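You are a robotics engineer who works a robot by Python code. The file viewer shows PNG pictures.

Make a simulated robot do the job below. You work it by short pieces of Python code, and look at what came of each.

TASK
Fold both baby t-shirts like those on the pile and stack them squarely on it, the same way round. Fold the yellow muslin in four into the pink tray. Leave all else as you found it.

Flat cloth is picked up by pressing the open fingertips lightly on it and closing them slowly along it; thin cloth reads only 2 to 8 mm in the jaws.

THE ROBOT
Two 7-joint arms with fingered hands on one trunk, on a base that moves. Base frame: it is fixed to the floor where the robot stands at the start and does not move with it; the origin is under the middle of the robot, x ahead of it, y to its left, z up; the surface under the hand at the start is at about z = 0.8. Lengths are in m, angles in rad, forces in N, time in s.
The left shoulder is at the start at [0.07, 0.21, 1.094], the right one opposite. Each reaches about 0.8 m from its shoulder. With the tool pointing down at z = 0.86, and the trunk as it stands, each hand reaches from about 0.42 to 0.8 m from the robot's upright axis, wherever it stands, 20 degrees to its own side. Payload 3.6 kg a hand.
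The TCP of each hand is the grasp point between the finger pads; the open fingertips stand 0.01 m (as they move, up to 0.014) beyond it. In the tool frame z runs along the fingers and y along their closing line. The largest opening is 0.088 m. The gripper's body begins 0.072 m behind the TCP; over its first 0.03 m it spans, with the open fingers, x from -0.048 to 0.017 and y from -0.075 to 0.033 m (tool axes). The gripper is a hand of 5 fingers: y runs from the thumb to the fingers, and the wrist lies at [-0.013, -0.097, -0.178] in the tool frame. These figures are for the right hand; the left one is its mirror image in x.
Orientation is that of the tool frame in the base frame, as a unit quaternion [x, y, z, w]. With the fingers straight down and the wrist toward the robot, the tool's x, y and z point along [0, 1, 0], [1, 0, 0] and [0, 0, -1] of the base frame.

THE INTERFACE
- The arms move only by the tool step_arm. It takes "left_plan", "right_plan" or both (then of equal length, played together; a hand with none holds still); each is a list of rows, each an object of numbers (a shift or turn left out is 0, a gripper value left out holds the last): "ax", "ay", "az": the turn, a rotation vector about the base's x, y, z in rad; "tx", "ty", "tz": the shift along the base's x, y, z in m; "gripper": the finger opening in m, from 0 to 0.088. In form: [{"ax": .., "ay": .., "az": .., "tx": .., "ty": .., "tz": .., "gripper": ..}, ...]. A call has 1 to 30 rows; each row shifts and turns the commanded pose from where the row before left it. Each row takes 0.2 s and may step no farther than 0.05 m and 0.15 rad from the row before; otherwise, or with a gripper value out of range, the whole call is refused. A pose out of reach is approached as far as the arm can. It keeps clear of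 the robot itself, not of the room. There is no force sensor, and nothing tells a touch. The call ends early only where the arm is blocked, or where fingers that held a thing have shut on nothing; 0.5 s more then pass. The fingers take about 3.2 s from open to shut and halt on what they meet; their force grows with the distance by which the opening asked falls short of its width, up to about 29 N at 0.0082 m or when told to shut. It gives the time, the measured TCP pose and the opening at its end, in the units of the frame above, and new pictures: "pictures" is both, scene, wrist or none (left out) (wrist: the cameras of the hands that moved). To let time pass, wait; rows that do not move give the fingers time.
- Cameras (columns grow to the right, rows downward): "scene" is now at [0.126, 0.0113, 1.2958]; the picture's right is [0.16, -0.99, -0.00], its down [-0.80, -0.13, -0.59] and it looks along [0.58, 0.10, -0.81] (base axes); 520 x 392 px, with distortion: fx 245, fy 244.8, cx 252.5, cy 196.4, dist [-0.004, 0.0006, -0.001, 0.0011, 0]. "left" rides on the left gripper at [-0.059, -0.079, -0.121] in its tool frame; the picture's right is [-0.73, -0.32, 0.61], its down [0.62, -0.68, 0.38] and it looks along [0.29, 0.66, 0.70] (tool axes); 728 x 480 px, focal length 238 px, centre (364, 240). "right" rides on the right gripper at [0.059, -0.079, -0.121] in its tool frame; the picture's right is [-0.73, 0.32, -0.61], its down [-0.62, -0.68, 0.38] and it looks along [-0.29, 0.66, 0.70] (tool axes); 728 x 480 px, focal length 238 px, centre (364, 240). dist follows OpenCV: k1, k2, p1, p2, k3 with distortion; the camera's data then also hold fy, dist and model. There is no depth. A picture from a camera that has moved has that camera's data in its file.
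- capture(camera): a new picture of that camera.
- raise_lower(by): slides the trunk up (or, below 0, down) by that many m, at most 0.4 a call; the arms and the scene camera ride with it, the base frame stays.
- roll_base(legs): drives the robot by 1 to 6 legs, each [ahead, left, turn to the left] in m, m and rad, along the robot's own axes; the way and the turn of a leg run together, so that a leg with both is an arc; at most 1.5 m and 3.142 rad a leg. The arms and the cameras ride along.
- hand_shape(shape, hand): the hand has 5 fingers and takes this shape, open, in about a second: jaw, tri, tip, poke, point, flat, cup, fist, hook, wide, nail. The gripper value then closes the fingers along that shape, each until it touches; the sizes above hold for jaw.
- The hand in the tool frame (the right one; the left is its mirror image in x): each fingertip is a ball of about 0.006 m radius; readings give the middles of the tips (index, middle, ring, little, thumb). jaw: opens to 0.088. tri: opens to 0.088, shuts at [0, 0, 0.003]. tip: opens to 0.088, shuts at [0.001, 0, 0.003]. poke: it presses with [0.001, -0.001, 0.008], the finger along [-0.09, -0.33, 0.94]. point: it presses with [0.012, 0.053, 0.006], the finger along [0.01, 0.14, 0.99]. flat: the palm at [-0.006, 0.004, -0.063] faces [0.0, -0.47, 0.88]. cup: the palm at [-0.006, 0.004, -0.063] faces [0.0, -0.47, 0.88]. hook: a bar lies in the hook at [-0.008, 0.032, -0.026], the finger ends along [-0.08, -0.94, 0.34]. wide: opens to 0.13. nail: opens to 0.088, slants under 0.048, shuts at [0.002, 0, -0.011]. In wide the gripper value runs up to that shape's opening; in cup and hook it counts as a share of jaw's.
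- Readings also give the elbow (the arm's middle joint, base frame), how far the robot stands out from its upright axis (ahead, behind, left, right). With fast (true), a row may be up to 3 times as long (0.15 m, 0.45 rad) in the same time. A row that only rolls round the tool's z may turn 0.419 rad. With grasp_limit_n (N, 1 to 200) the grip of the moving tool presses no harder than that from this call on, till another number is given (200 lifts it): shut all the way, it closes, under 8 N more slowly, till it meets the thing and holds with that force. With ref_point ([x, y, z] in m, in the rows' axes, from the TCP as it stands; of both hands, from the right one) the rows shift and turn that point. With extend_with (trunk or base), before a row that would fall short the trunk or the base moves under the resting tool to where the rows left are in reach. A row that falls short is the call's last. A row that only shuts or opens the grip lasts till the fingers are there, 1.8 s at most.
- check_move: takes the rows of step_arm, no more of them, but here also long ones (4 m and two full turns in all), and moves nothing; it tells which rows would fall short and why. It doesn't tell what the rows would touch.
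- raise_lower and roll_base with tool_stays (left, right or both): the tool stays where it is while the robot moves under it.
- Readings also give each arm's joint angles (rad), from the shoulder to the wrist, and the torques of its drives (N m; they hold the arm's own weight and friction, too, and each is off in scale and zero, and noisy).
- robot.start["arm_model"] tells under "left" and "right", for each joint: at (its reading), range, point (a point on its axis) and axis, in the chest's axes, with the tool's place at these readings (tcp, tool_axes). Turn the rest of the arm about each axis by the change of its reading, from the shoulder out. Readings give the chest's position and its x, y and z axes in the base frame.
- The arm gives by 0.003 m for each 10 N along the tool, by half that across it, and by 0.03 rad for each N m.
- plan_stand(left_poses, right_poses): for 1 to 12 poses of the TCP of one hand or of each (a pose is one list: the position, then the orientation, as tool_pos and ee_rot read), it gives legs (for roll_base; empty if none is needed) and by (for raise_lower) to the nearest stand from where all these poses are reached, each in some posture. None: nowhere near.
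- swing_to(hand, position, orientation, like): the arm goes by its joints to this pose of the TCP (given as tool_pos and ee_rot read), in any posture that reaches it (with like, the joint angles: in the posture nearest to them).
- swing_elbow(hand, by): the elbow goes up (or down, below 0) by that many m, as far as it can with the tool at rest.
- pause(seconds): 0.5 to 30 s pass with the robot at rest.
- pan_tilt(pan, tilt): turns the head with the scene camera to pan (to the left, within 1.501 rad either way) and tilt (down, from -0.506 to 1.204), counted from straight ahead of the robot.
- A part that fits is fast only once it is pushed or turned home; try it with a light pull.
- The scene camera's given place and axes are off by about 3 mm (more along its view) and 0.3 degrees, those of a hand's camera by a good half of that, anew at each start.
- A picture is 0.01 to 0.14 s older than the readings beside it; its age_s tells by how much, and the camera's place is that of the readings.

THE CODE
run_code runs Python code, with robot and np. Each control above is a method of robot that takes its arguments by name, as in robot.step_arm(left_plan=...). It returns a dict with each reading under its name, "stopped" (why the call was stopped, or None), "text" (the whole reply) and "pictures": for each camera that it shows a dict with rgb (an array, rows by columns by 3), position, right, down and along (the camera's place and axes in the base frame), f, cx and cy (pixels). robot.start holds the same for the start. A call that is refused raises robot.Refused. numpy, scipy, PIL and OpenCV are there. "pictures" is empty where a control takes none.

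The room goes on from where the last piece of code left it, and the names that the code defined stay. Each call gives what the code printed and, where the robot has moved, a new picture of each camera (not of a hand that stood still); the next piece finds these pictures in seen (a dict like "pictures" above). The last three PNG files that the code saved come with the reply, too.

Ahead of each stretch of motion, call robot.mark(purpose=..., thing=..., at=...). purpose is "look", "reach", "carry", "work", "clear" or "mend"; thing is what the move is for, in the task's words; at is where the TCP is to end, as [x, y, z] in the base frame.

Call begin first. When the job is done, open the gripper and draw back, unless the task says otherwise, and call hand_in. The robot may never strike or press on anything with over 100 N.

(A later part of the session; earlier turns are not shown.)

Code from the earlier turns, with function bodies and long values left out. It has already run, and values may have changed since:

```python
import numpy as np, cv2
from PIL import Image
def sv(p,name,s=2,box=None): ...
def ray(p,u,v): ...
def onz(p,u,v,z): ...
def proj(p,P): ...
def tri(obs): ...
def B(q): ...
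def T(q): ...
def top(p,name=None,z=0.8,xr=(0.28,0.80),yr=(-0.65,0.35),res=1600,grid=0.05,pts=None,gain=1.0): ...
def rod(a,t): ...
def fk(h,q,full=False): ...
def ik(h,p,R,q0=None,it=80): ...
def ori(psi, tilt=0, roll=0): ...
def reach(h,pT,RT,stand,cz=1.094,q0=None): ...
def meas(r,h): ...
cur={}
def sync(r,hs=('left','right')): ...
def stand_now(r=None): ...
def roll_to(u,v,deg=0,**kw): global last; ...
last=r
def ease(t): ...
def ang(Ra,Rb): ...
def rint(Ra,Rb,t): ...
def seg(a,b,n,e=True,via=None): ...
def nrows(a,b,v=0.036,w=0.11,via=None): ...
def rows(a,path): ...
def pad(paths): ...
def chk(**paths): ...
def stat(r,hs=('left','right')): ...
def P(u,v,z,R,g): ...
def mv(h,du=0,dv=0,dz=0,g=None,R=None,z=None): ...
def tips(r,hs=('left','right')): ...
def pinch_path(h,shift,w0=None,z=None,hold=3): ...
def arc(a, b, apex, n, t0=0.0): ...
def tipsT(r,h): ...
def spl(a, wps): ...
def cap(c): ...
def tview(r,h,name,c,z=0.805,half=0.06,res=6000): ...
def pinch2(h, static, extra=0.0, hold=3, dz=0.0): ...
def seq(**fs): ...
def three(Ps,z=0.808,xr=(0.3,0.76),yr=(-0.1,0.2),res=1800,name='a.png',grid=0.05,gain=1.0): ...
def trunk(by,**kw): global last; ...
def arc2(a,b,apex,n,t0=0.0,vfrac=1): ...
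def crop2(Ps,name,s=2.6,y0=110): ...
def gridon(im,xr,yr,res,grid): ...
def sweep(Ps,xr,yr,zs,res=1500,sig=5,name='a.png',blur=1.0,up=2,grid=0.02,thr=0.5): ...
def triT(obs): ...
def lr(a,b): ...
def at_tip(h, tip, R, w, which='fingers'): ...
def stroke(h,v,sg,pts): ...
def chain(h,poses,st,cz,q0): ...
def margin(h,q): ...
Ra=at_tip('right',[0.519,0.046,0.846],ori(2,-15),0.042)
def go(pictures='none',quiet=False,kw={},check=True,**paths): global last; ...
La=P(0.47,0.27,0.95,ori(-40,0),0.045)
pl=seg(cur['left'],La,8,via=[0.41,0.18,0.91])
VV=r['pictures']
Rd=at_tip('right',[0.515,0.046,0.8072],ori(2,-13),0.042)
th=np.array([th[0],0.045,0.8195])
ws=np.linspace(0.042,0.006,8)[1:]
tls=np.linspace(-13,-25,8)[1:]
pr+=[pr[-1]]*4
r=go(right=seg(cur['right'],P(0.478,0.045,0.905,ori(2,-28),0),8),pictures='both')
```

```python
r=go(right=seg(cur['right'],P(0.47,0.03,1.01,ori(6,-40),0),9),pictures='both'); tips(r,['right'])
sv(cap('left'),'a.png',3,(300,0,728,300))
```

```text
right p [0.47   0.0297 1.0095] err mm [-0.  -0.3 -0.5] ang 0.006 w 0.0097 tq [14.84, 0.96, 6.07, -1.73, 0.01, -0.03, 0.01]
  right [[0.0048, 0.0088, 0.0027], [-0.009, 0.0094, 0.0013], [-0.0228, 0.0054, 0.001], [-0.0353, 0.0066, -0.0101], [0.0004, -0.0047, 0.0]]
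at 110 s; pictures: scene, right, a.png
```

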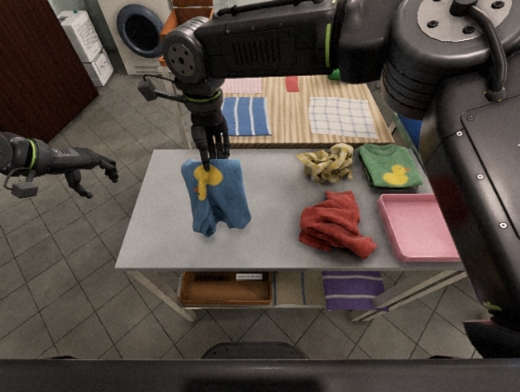

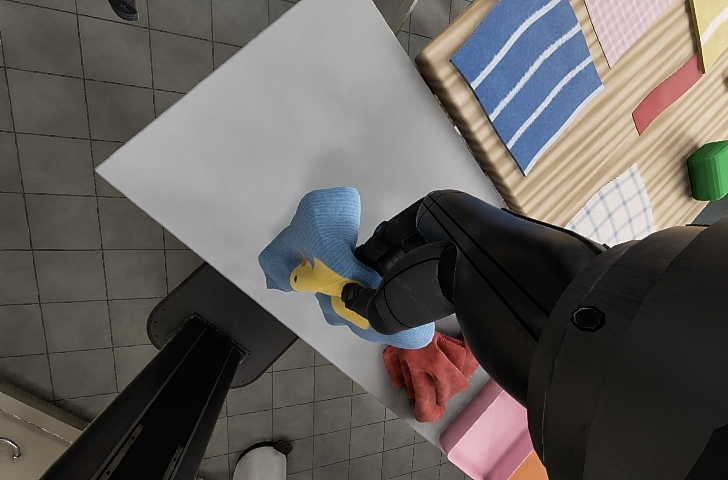

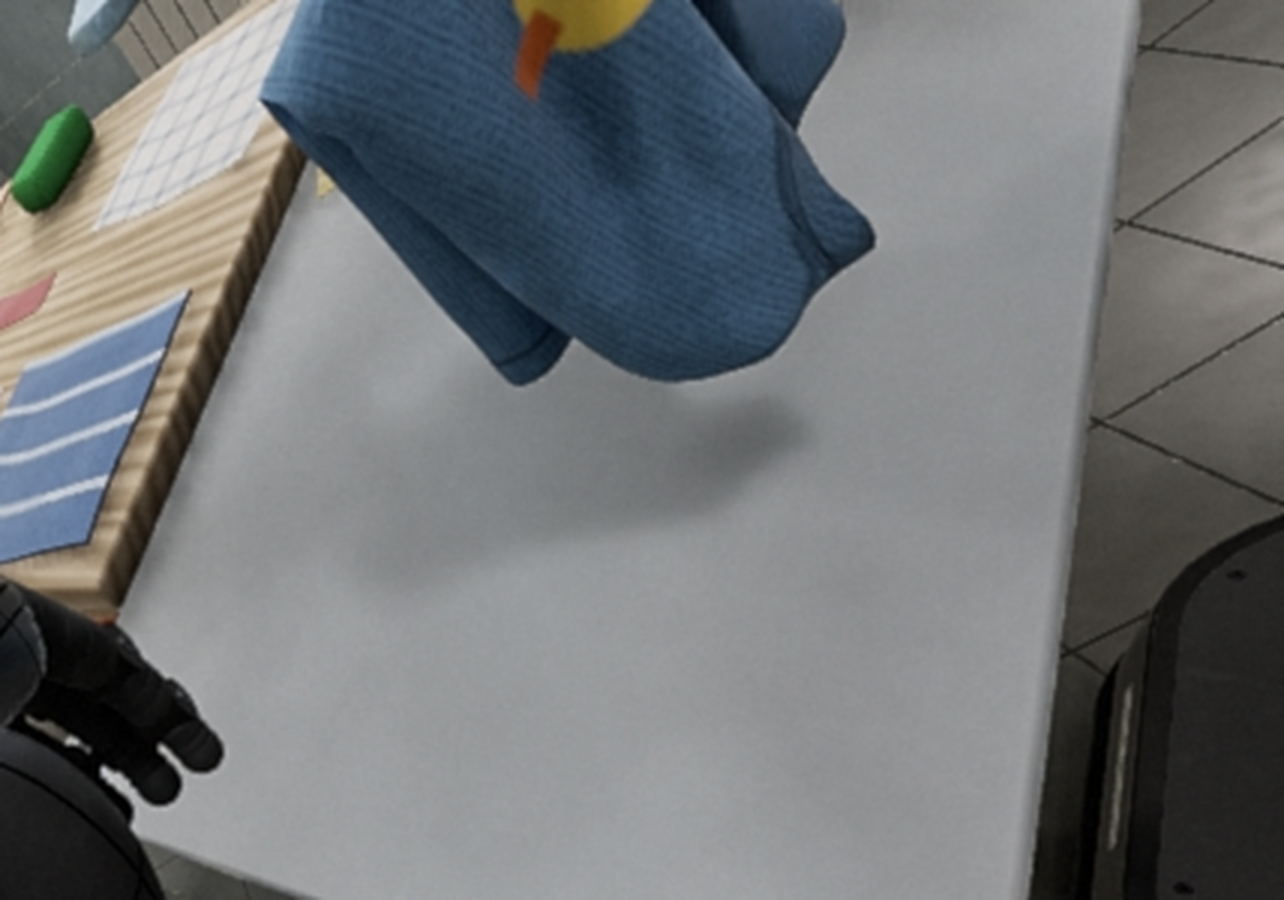

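```python
for uv in [(260,445),(235,470),(288,445),(285,478)]: print([T(onz(seen['right'],*uv,z)).round(2) for z in(0,0.3)])
top(seen['right'],'a.png',z=0.0,xr=(-1.0,0.6),yr=(-1.3,0.6),res=500,grid=0.2)
Rend=P(0.56,-0.15,1.06,ori(180,-42),0)
def turnpath(a,b,n,psi0,psi1,t0,t1,via=None):
    s_=seg(a,b,n,via=via); out=[]
    for i,x in enumerate(s_):
        t=(i+1)/n; t=0.6*t+0.4*ease(t); out.append((x[0],ori(psi0+(psi1-psi0)*t,t0+(t1-t0)*t),x[2]))
    return out
pr=turnpath(cur['right'],Rend,28,6,180,-40,-42,via=[0.5,-0.02,1.06])
pl=seg(cur['left'],P(0.56,0.20,0.97,ori(-62,8),0.03),28)
chk(right=pr,left=pl);
```

```text
[array([-0.52, -0.65,  0.  ]), array([-0.26, -0.45,  0.3 ])]
[array([-0.68, -0.64,  0.  ]), array([-0.38, -0.45,  0.3 ])]
[array([-0.45, -0.77,  0.  ]), array([-0.21, -0.54,  0.3 ])]
[array([-0.6, -0.9,  0. ]), array([-0.32, -0.64,  0.3 ])]
every row is in reach
left fingertips at the last pose, as now bent (base frame): [[0.507, 0.312, 0.971], [0.517, 0.321, 0.971], [0.527, 0.331, 0.974], [0.537, 0.339, 0.985], [0.472, 0.357, 0.964]]
right fingertips at the last pose, as now bent (base frame): [[0.577, -0.009, 1.051], [0.572, 0.004, 1.052], [0.57, 0.018, 1.055], [0.559, 0.028, 1.062], [0.584, -0.003, 1.063]]
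at 111 s; pictures: scene, a.png
```

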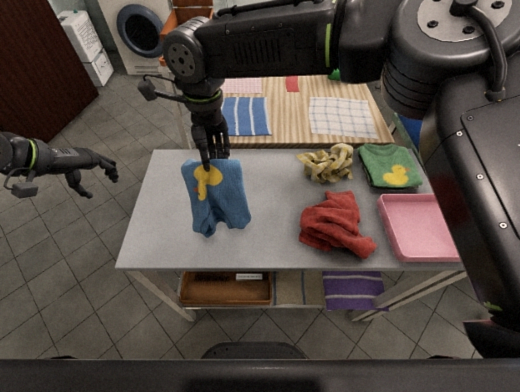

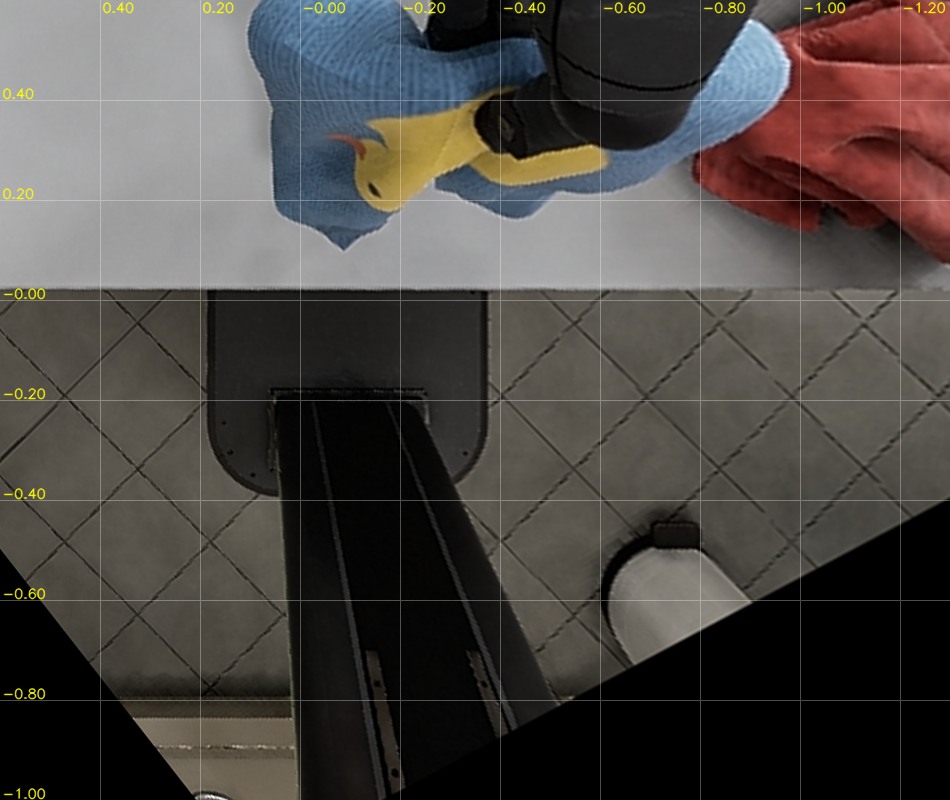

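```python
r=go(right=pr,left=pl); tips(r,['right'])
r=roll_to(0.04,-0.36,0); stat(r)
VV={c:cap(c) for c in('scene','left','right')}
```

```text
right p [ 0.5603 -0.1508  1.059 ] err mm [ 0.3 -0.8 -1. ] ang 0.007 w 0.0095 tq [14.86, -0.57, 6.04, -1.7, -0.07, -0.04, 0.0]
left p [0.5604 0.2005 0.9696] err mm [ 0.4  0.5 -0.4] ang 0.002 w 0.0317 tq [11.18, -0.73, 6.31, 0.41, 0.27, 0.25, 0.04]
  right [[0.0048, 0.0088, 0.0027], [-0.009, 0.0094, 0.0013], [-0.0228, 0.0054, 0.001], [-0.0353, 0.0066, -0.0101], [0.0006, -0.0046, -0.0001]]
stand [ 0.0401 -0.3557  0.4011] None
left p [ 0.5843 -0.0951  0.9699] err mm [0. 0. 0.] ang 0.000 w 0.0317 tq [10.9, -0.3, 6.4, 0.04, 0.31, 0.19, 0.05]
right p [ 0.5874 -0.4465  1.0596] err mm [0. 0. 0.] ang 0.000 w 0.0095 tq [14.23, -1.64, 6.24, -1.98, -0.03, 0.03, 0.05]
at 121 s; pictures: scene, right, left
```

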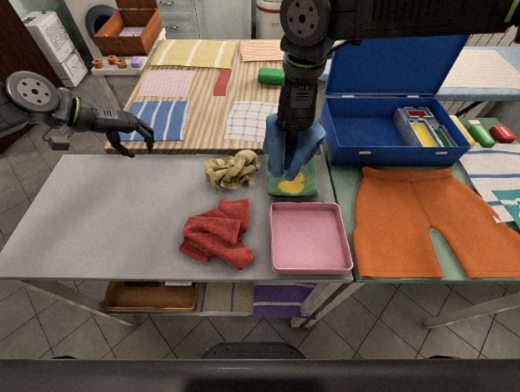

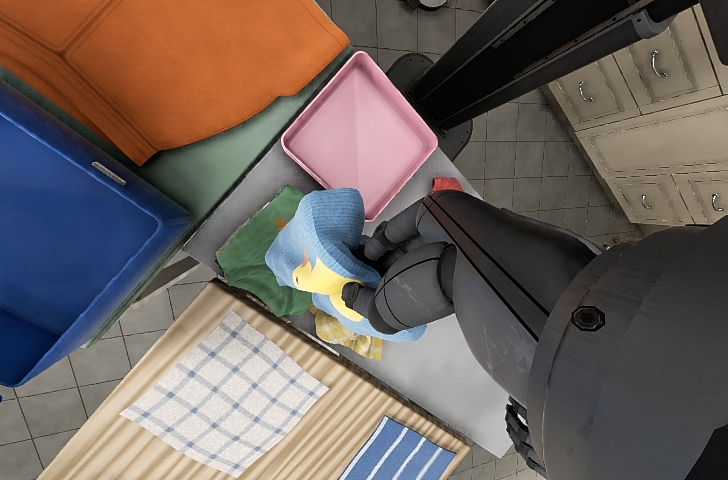

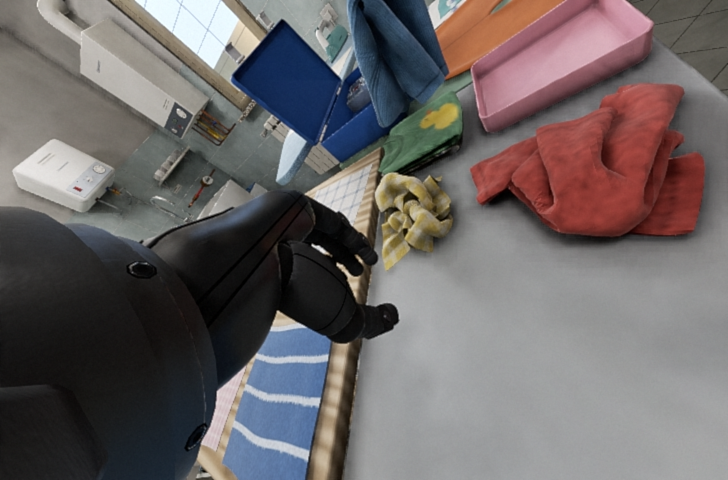

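```python
sv(VV['scene'],'a.png',9,(245,85,355,215)); sv(VV['left'],'b.png',6,(330,0,500,200))
three([VV['scene'],VV['right'],VV['left']],z=0.835,xr=(0.5,0.78),yr=(-0.58,-0.34),res=2300,grid=0.02,name='c.png',gain=1.2)
```

```text
at 121 s; pictures: a.png, b.png, c.png
```

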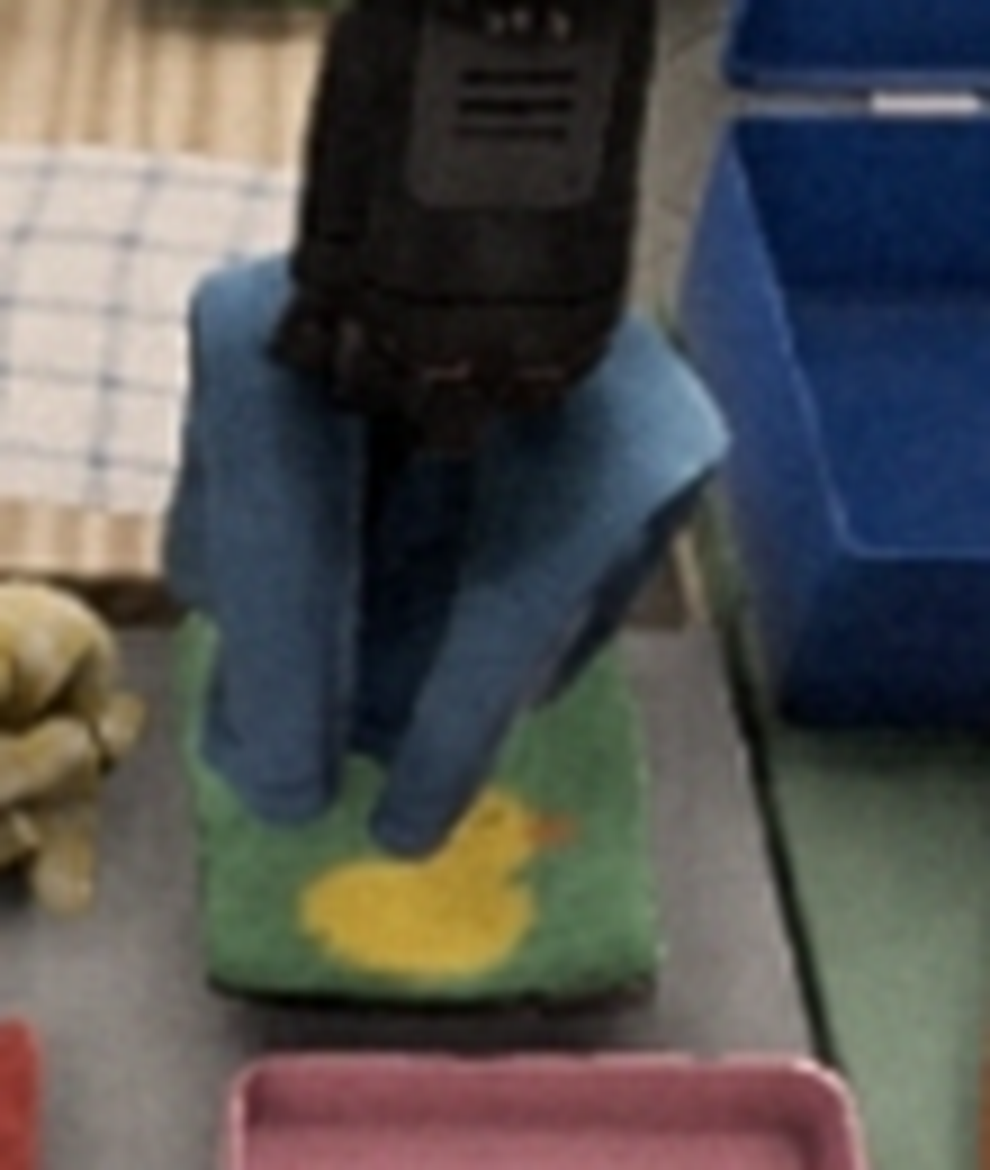

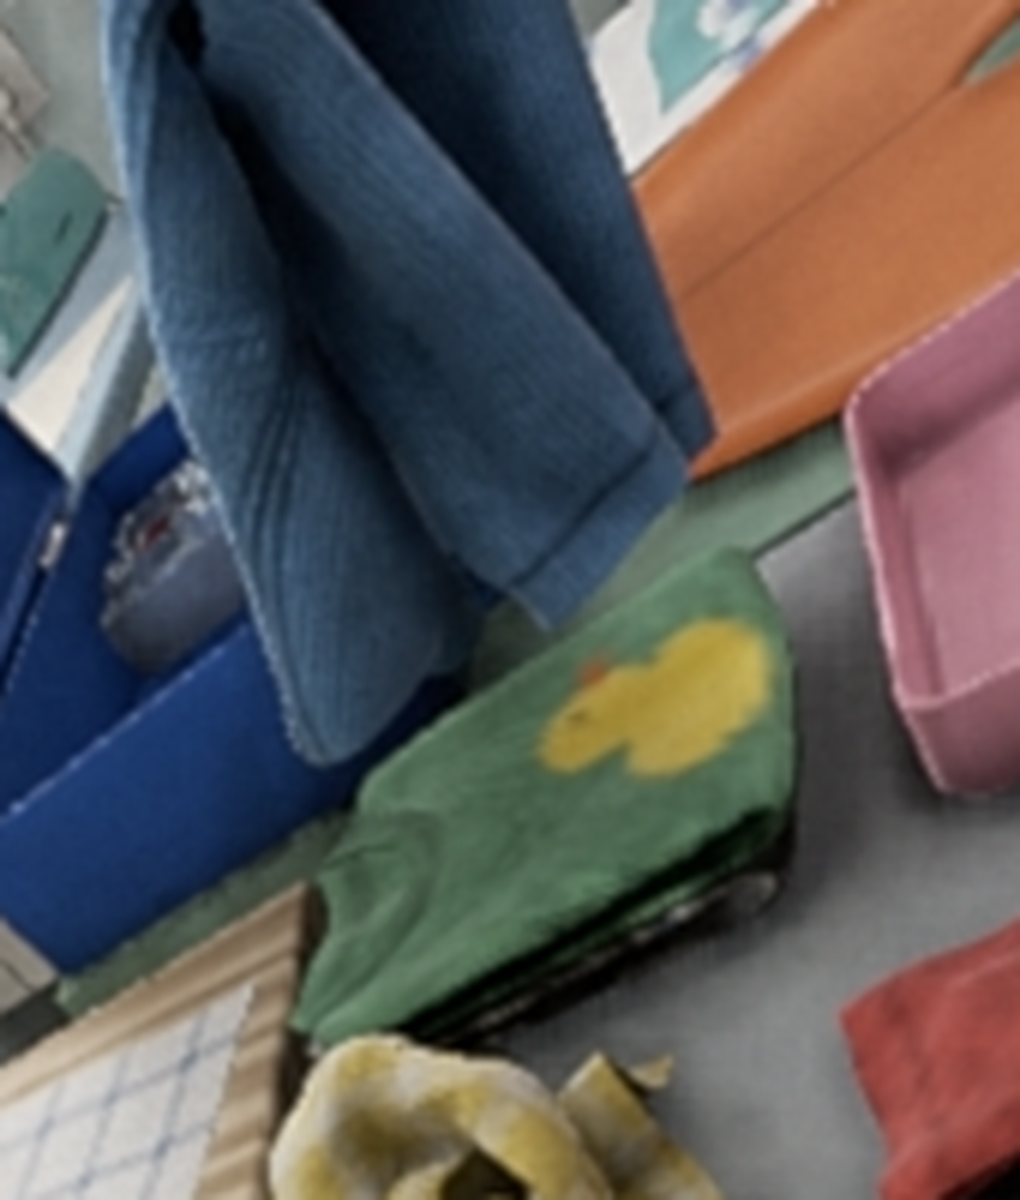

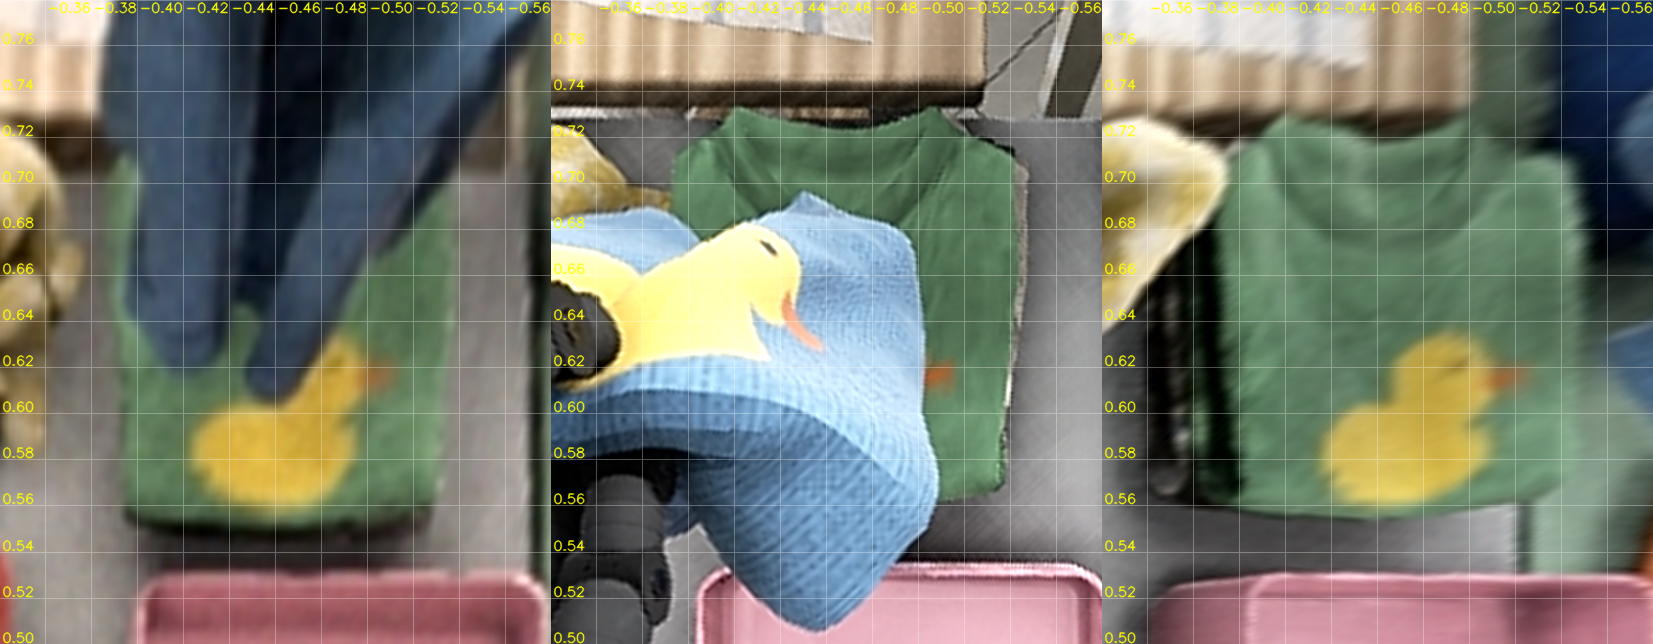

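```python
robot.mark(purpose='mend',thing='folded blue t-shirt, lay it flat, turned',at=B([0.43,-0.02,0.83]).tolist())
r=roll_to(0.03,-0.11,0); stat(r)
RT=ori(180,-42)
pr=spl(cur['right'],[(P(0.64,-0.09,1.04,RT,0),5),(P(0.665,-0.02,0.995,RT,0),5),(P(0.645,-0.02,0.965,RT,0),3),(P(0.59,-0.02,0.925,RT,0),4),(P(0.53,-0.02,0.875,RT,0),5),(P(0.48,-0.02,0.843,RT,0),4),(P(0.42,-0.02,0.832,RT,0),4)])
pl=seg(cur['left'],P(0.50,0.19,0.93,ori(-55,8),0.03),12)
chk(right=pr,left=pl);
```

```text
stand [ 0.0287 -0.1158  0.5157] None
left p [0.5734 0.1448 0.9707] err mm [0. 0. 0.] ang 0.000 w 0.0317 tq [11.05, -0.3, 6.6, -0.23, 0.29, 0.16, 0.06]
right p [ 0.576  -0.2068  1.0596] err mm [0. 0. 0.] ang 0.000 w 0.0095 tq [13.95, -1.4, 6.43, -1.93, 0.05, -0.01, 0.04]
right hand would fall short: row 9 (row 9: joint 2, 6 at its end (1 is at the shoulder); short by 0.009 m and 0.0 rad; another posture of the arm reaches the last pose; with extend_with the robot looks for a place from which the rows are in reach)
left fingertips at the last pose, as now bent (base frame): [[0.448, 0.296, 0.929], [0.457, 0.306, 0.929], [0.466, 0.317, 0.932], [0.474, 0.327, 0.943], [0.418, 0.327, 0.924]]
right fingertips at the last pose, as now bent (base frame): [[0.407, 0.084, 0.824], [0.403, 0.097, 0.824], [0.401, 0.111, 0.827], [0.39, 0.122, 0.835], [0.414, 0.09, 0.835]]
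at 124 s; pictures: scene, right, left
```

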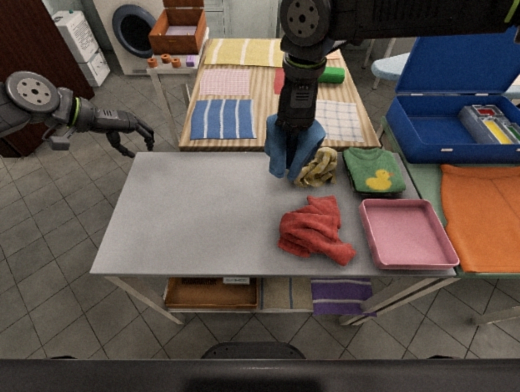

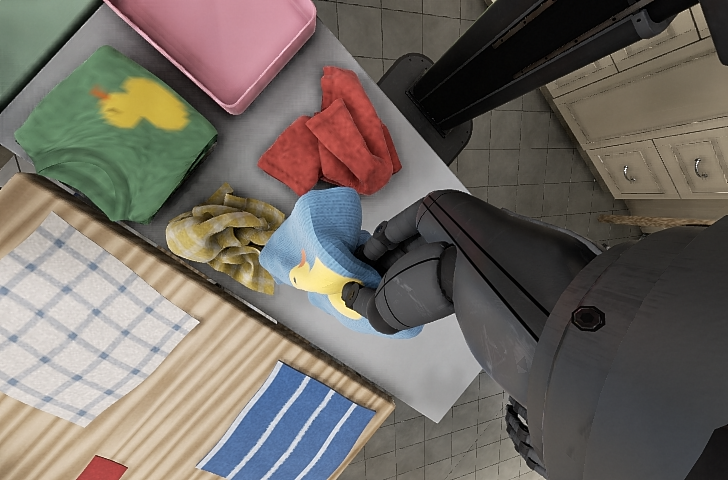

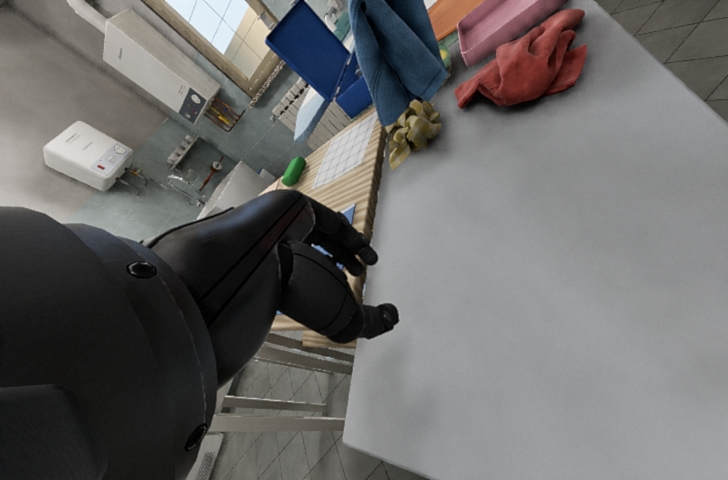

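```python
v0=-0.04; R5=ori(180,-52)
pr=spl(cur['right'],[(P(0.635,-0.10,1.04,R5,0),5),(P(0.66,v0,0.995,R5,0),5),(P(0.64,v0,0.965,R5,0),3),(P(0.59,v0,0.925,ori(180,-48),0),4),(P(0.53,v0,0.875,RT,0),5),(P(0.48,v0,0.843,ori(180,-38),0),4),(P(0.425,v0,0.830,ori(180,-35),0),4)])
r=go(right=pr,left=pl,pictures='both'); VV=r['pictures']
three([r['pictures'][c] for c in('scene','left','right')],z=0.822,xr=(0.37,0.67),yr=(-0.15,0.07),res=2500,grid=0.02)
```

```text
right p [ 0.4252 -0.0377  0.83  ] err mm [0.2 2.3 0. ] ang 0.007 w 0.0095 tq [12.74, -1.46, 6.62, 0.62, 0.17, -0.07, -0.01]
left p [0.5003 0.1925 0.9294] err mm [ 0.3  2.5 -0.6] ang 0.007 w 0.0317 tq [7.75, -1.06, 6.26, 0.52, 0.28, 0.32, 0.0]
at 133 s; pictures: scene, right, left, a.png
```

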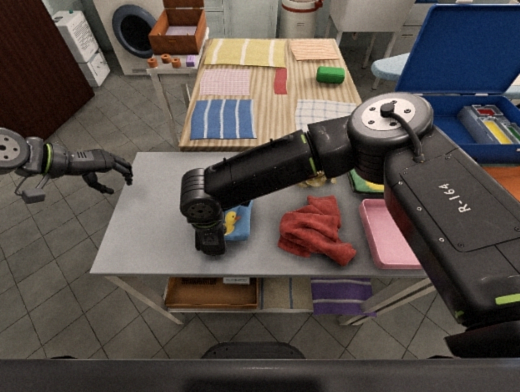

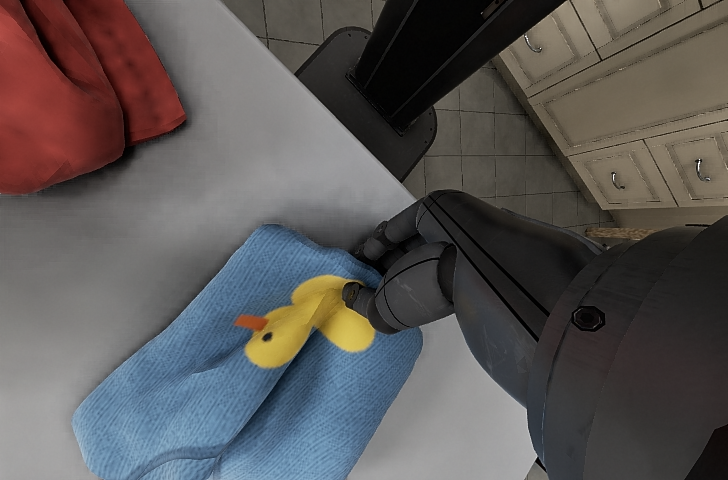

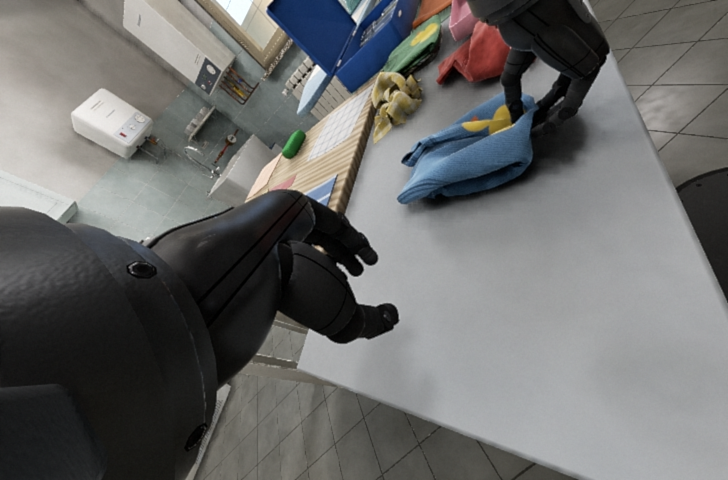

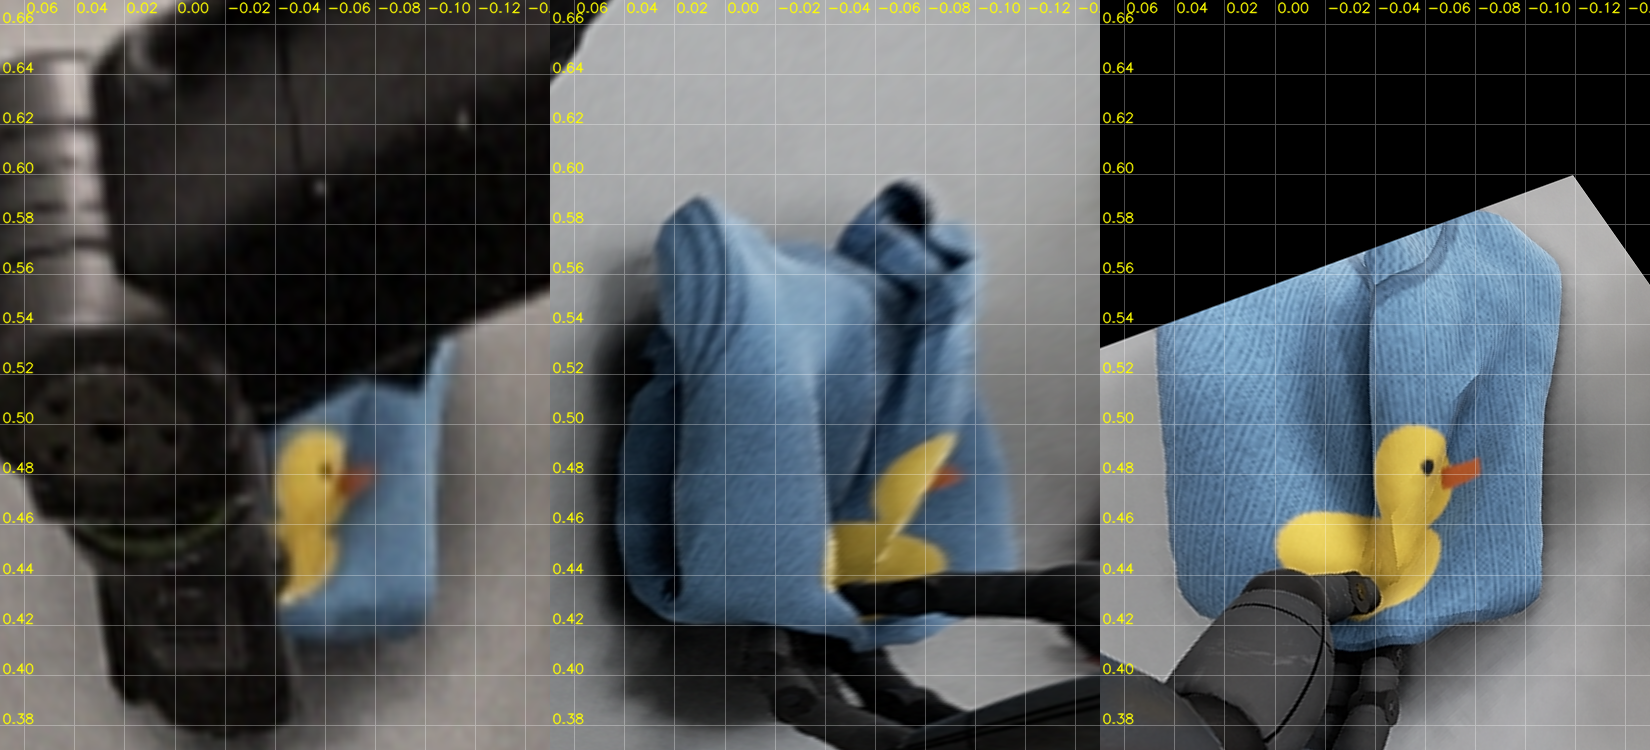

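```python
robot.mark(purpose='clear',thing='folded blue t-shirt',at=B([0.43,-0.13,0.92]).tolist())
pr=spl(cur['right'],[(P(0.418,v0,0.834,ori(180,-33),0.024),4),(P(0.405,v0,0.865,ori(175,-33),0.035),3)])
pr+=turnpath(pr[-1],P(0.43,-0.125,0.915,None or ori(45,0),0.04),22,175,45,-33,0,via=[0.41,-0.07,0.93])
pl=[cur['left']]*7+seg(cur['left'],P(0.44,0.075,0.915,ori(-45,0),0.04),22)
r=go(right=pr,left=pl,pictures='both'); VV=r['pictures']
three([r['pictures'][c] for c in('scene','left','right')],z=0.822,xr=(0.37,0.67),yr=(-0.15,0.07),res=2500,grid=0.02)
crop2([(VV,'left'),(VV,'right')],'b.png',y0=60)
```

```text
right p [ 0.4299 -0.1231  0.915 ] err mm [-0.1  1.9  0. ] ang 0.007 w 0.0389 tq [11.61, -1.23, 6.49, 1.83, -0.39, 0.22, 0.07]
left p [0.44   0.0764 0.9144] err mm [-0.   1.4 -0.6] ang 0.006 w 0.0396 tq [7.45, -0.89, 5.37, 1.23, -0.09, 0.38, 0.07]
at 139 s; pictures: scene, right, left, a.png, b.png
```

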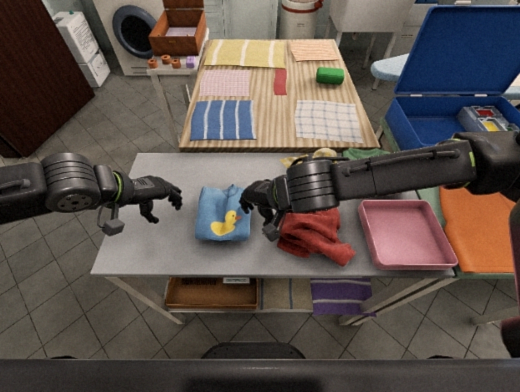

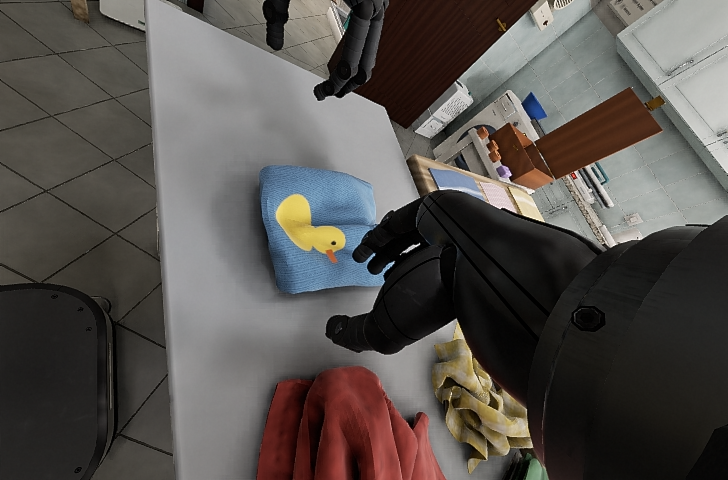

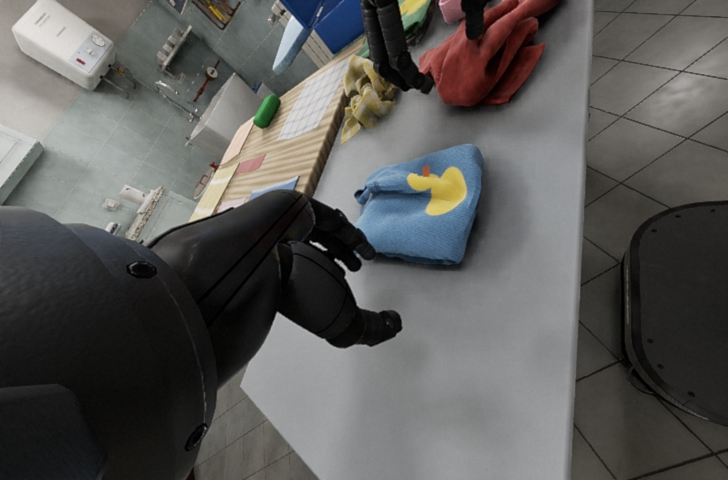

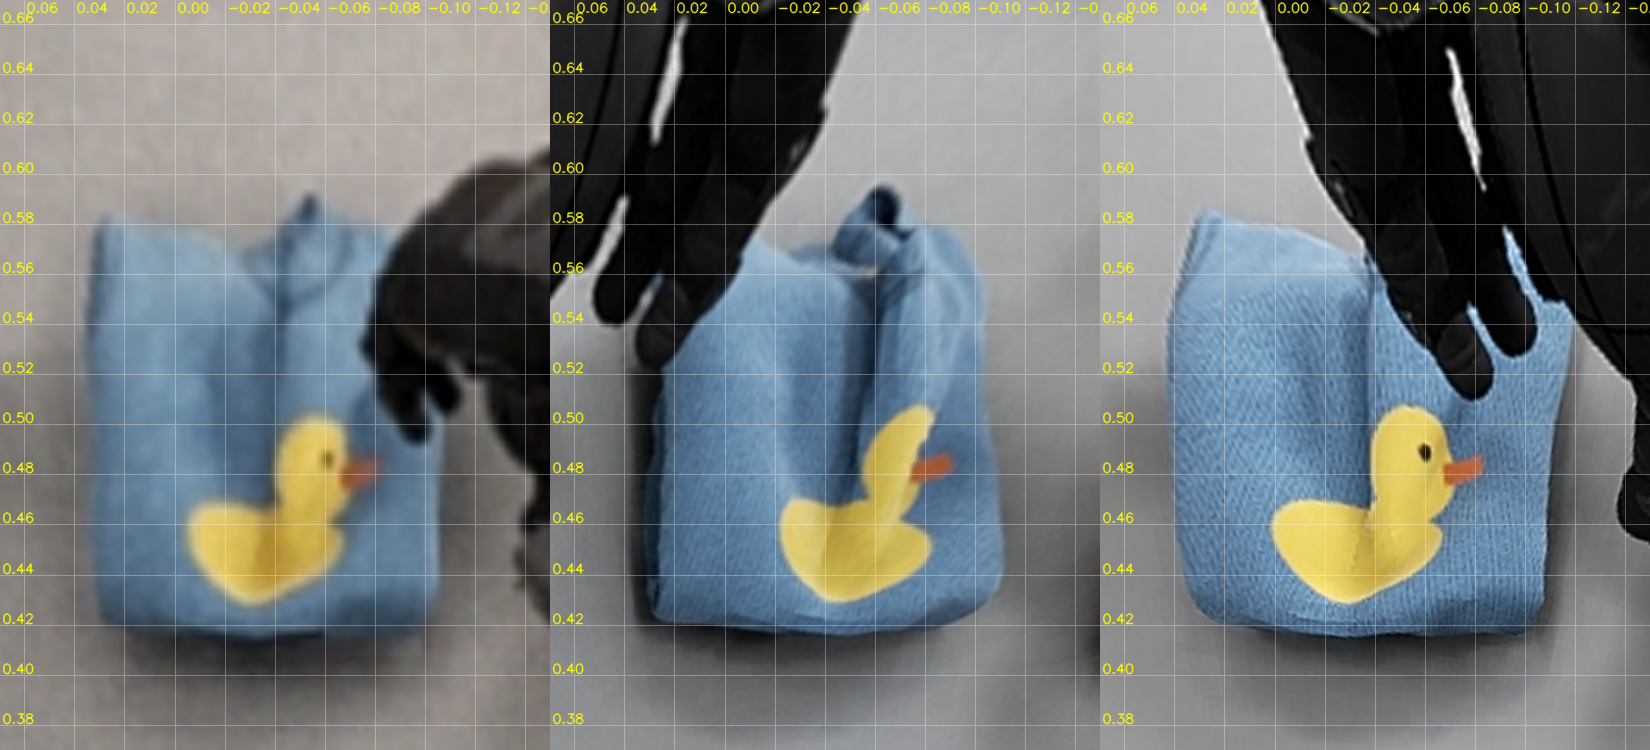

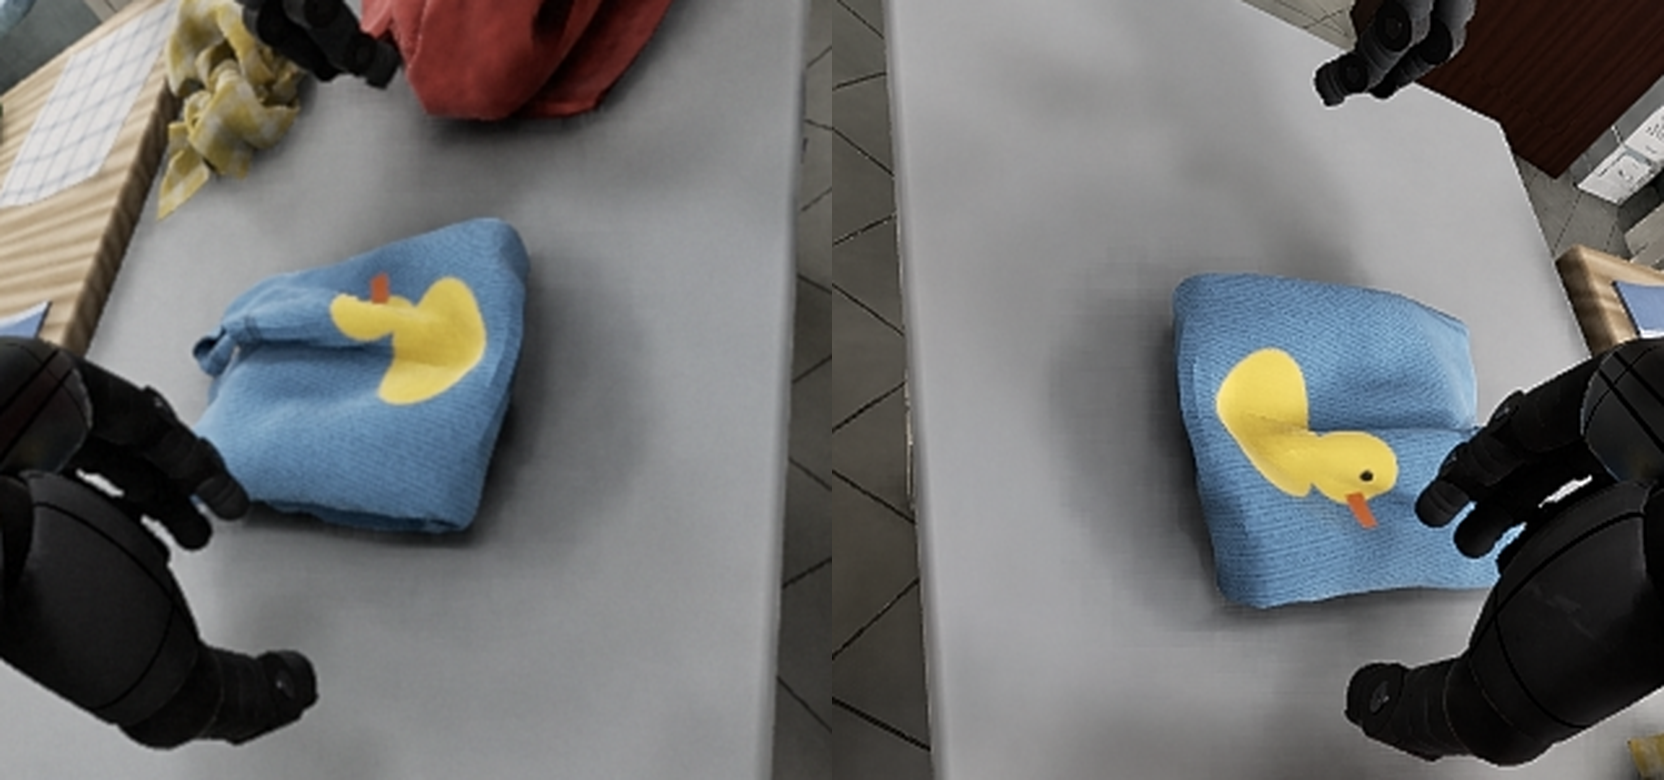

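```python
robot.mark(purpose='mend',thing='folded blue t-shirt, shoulders',at=B([0.62,0.05,0.89]).tolist())
pl=seg(cur['left'],P(0.63,0.055,0.89,ori(-45,-22),0.03),8); pr=seg(cur['right'],P(0.63,-0.115,0.895,ori(45,-22),0.03),8)
r=go(right=pr,left=pl,pictures='both'); VV=r['pictures']
sv(VV['left'],'a.png',4,(400,60,728,400)); sv(VV['right'],'b.png',4,(0,60,328,400))
```

```text
right p [ 0.6306 -0.1122  0.8949] err mm [ 0.6  2.8 -0.1] ang 0.005 w 0.0299 tq [16.92, -0.79, 5.8, 0.64, -0.05, 0.33, 0.06]
left p [0.6303 0.0567 0.8893] err mm [ 0.3  1.7 -0.7] ang 0.004 w 0.0295 tq [15.46, -0.25, 5.7, -0.47, 0.07, 0.06, 0.03]
at 141 s; pictures: scene, right, left, a.png, b.png
```

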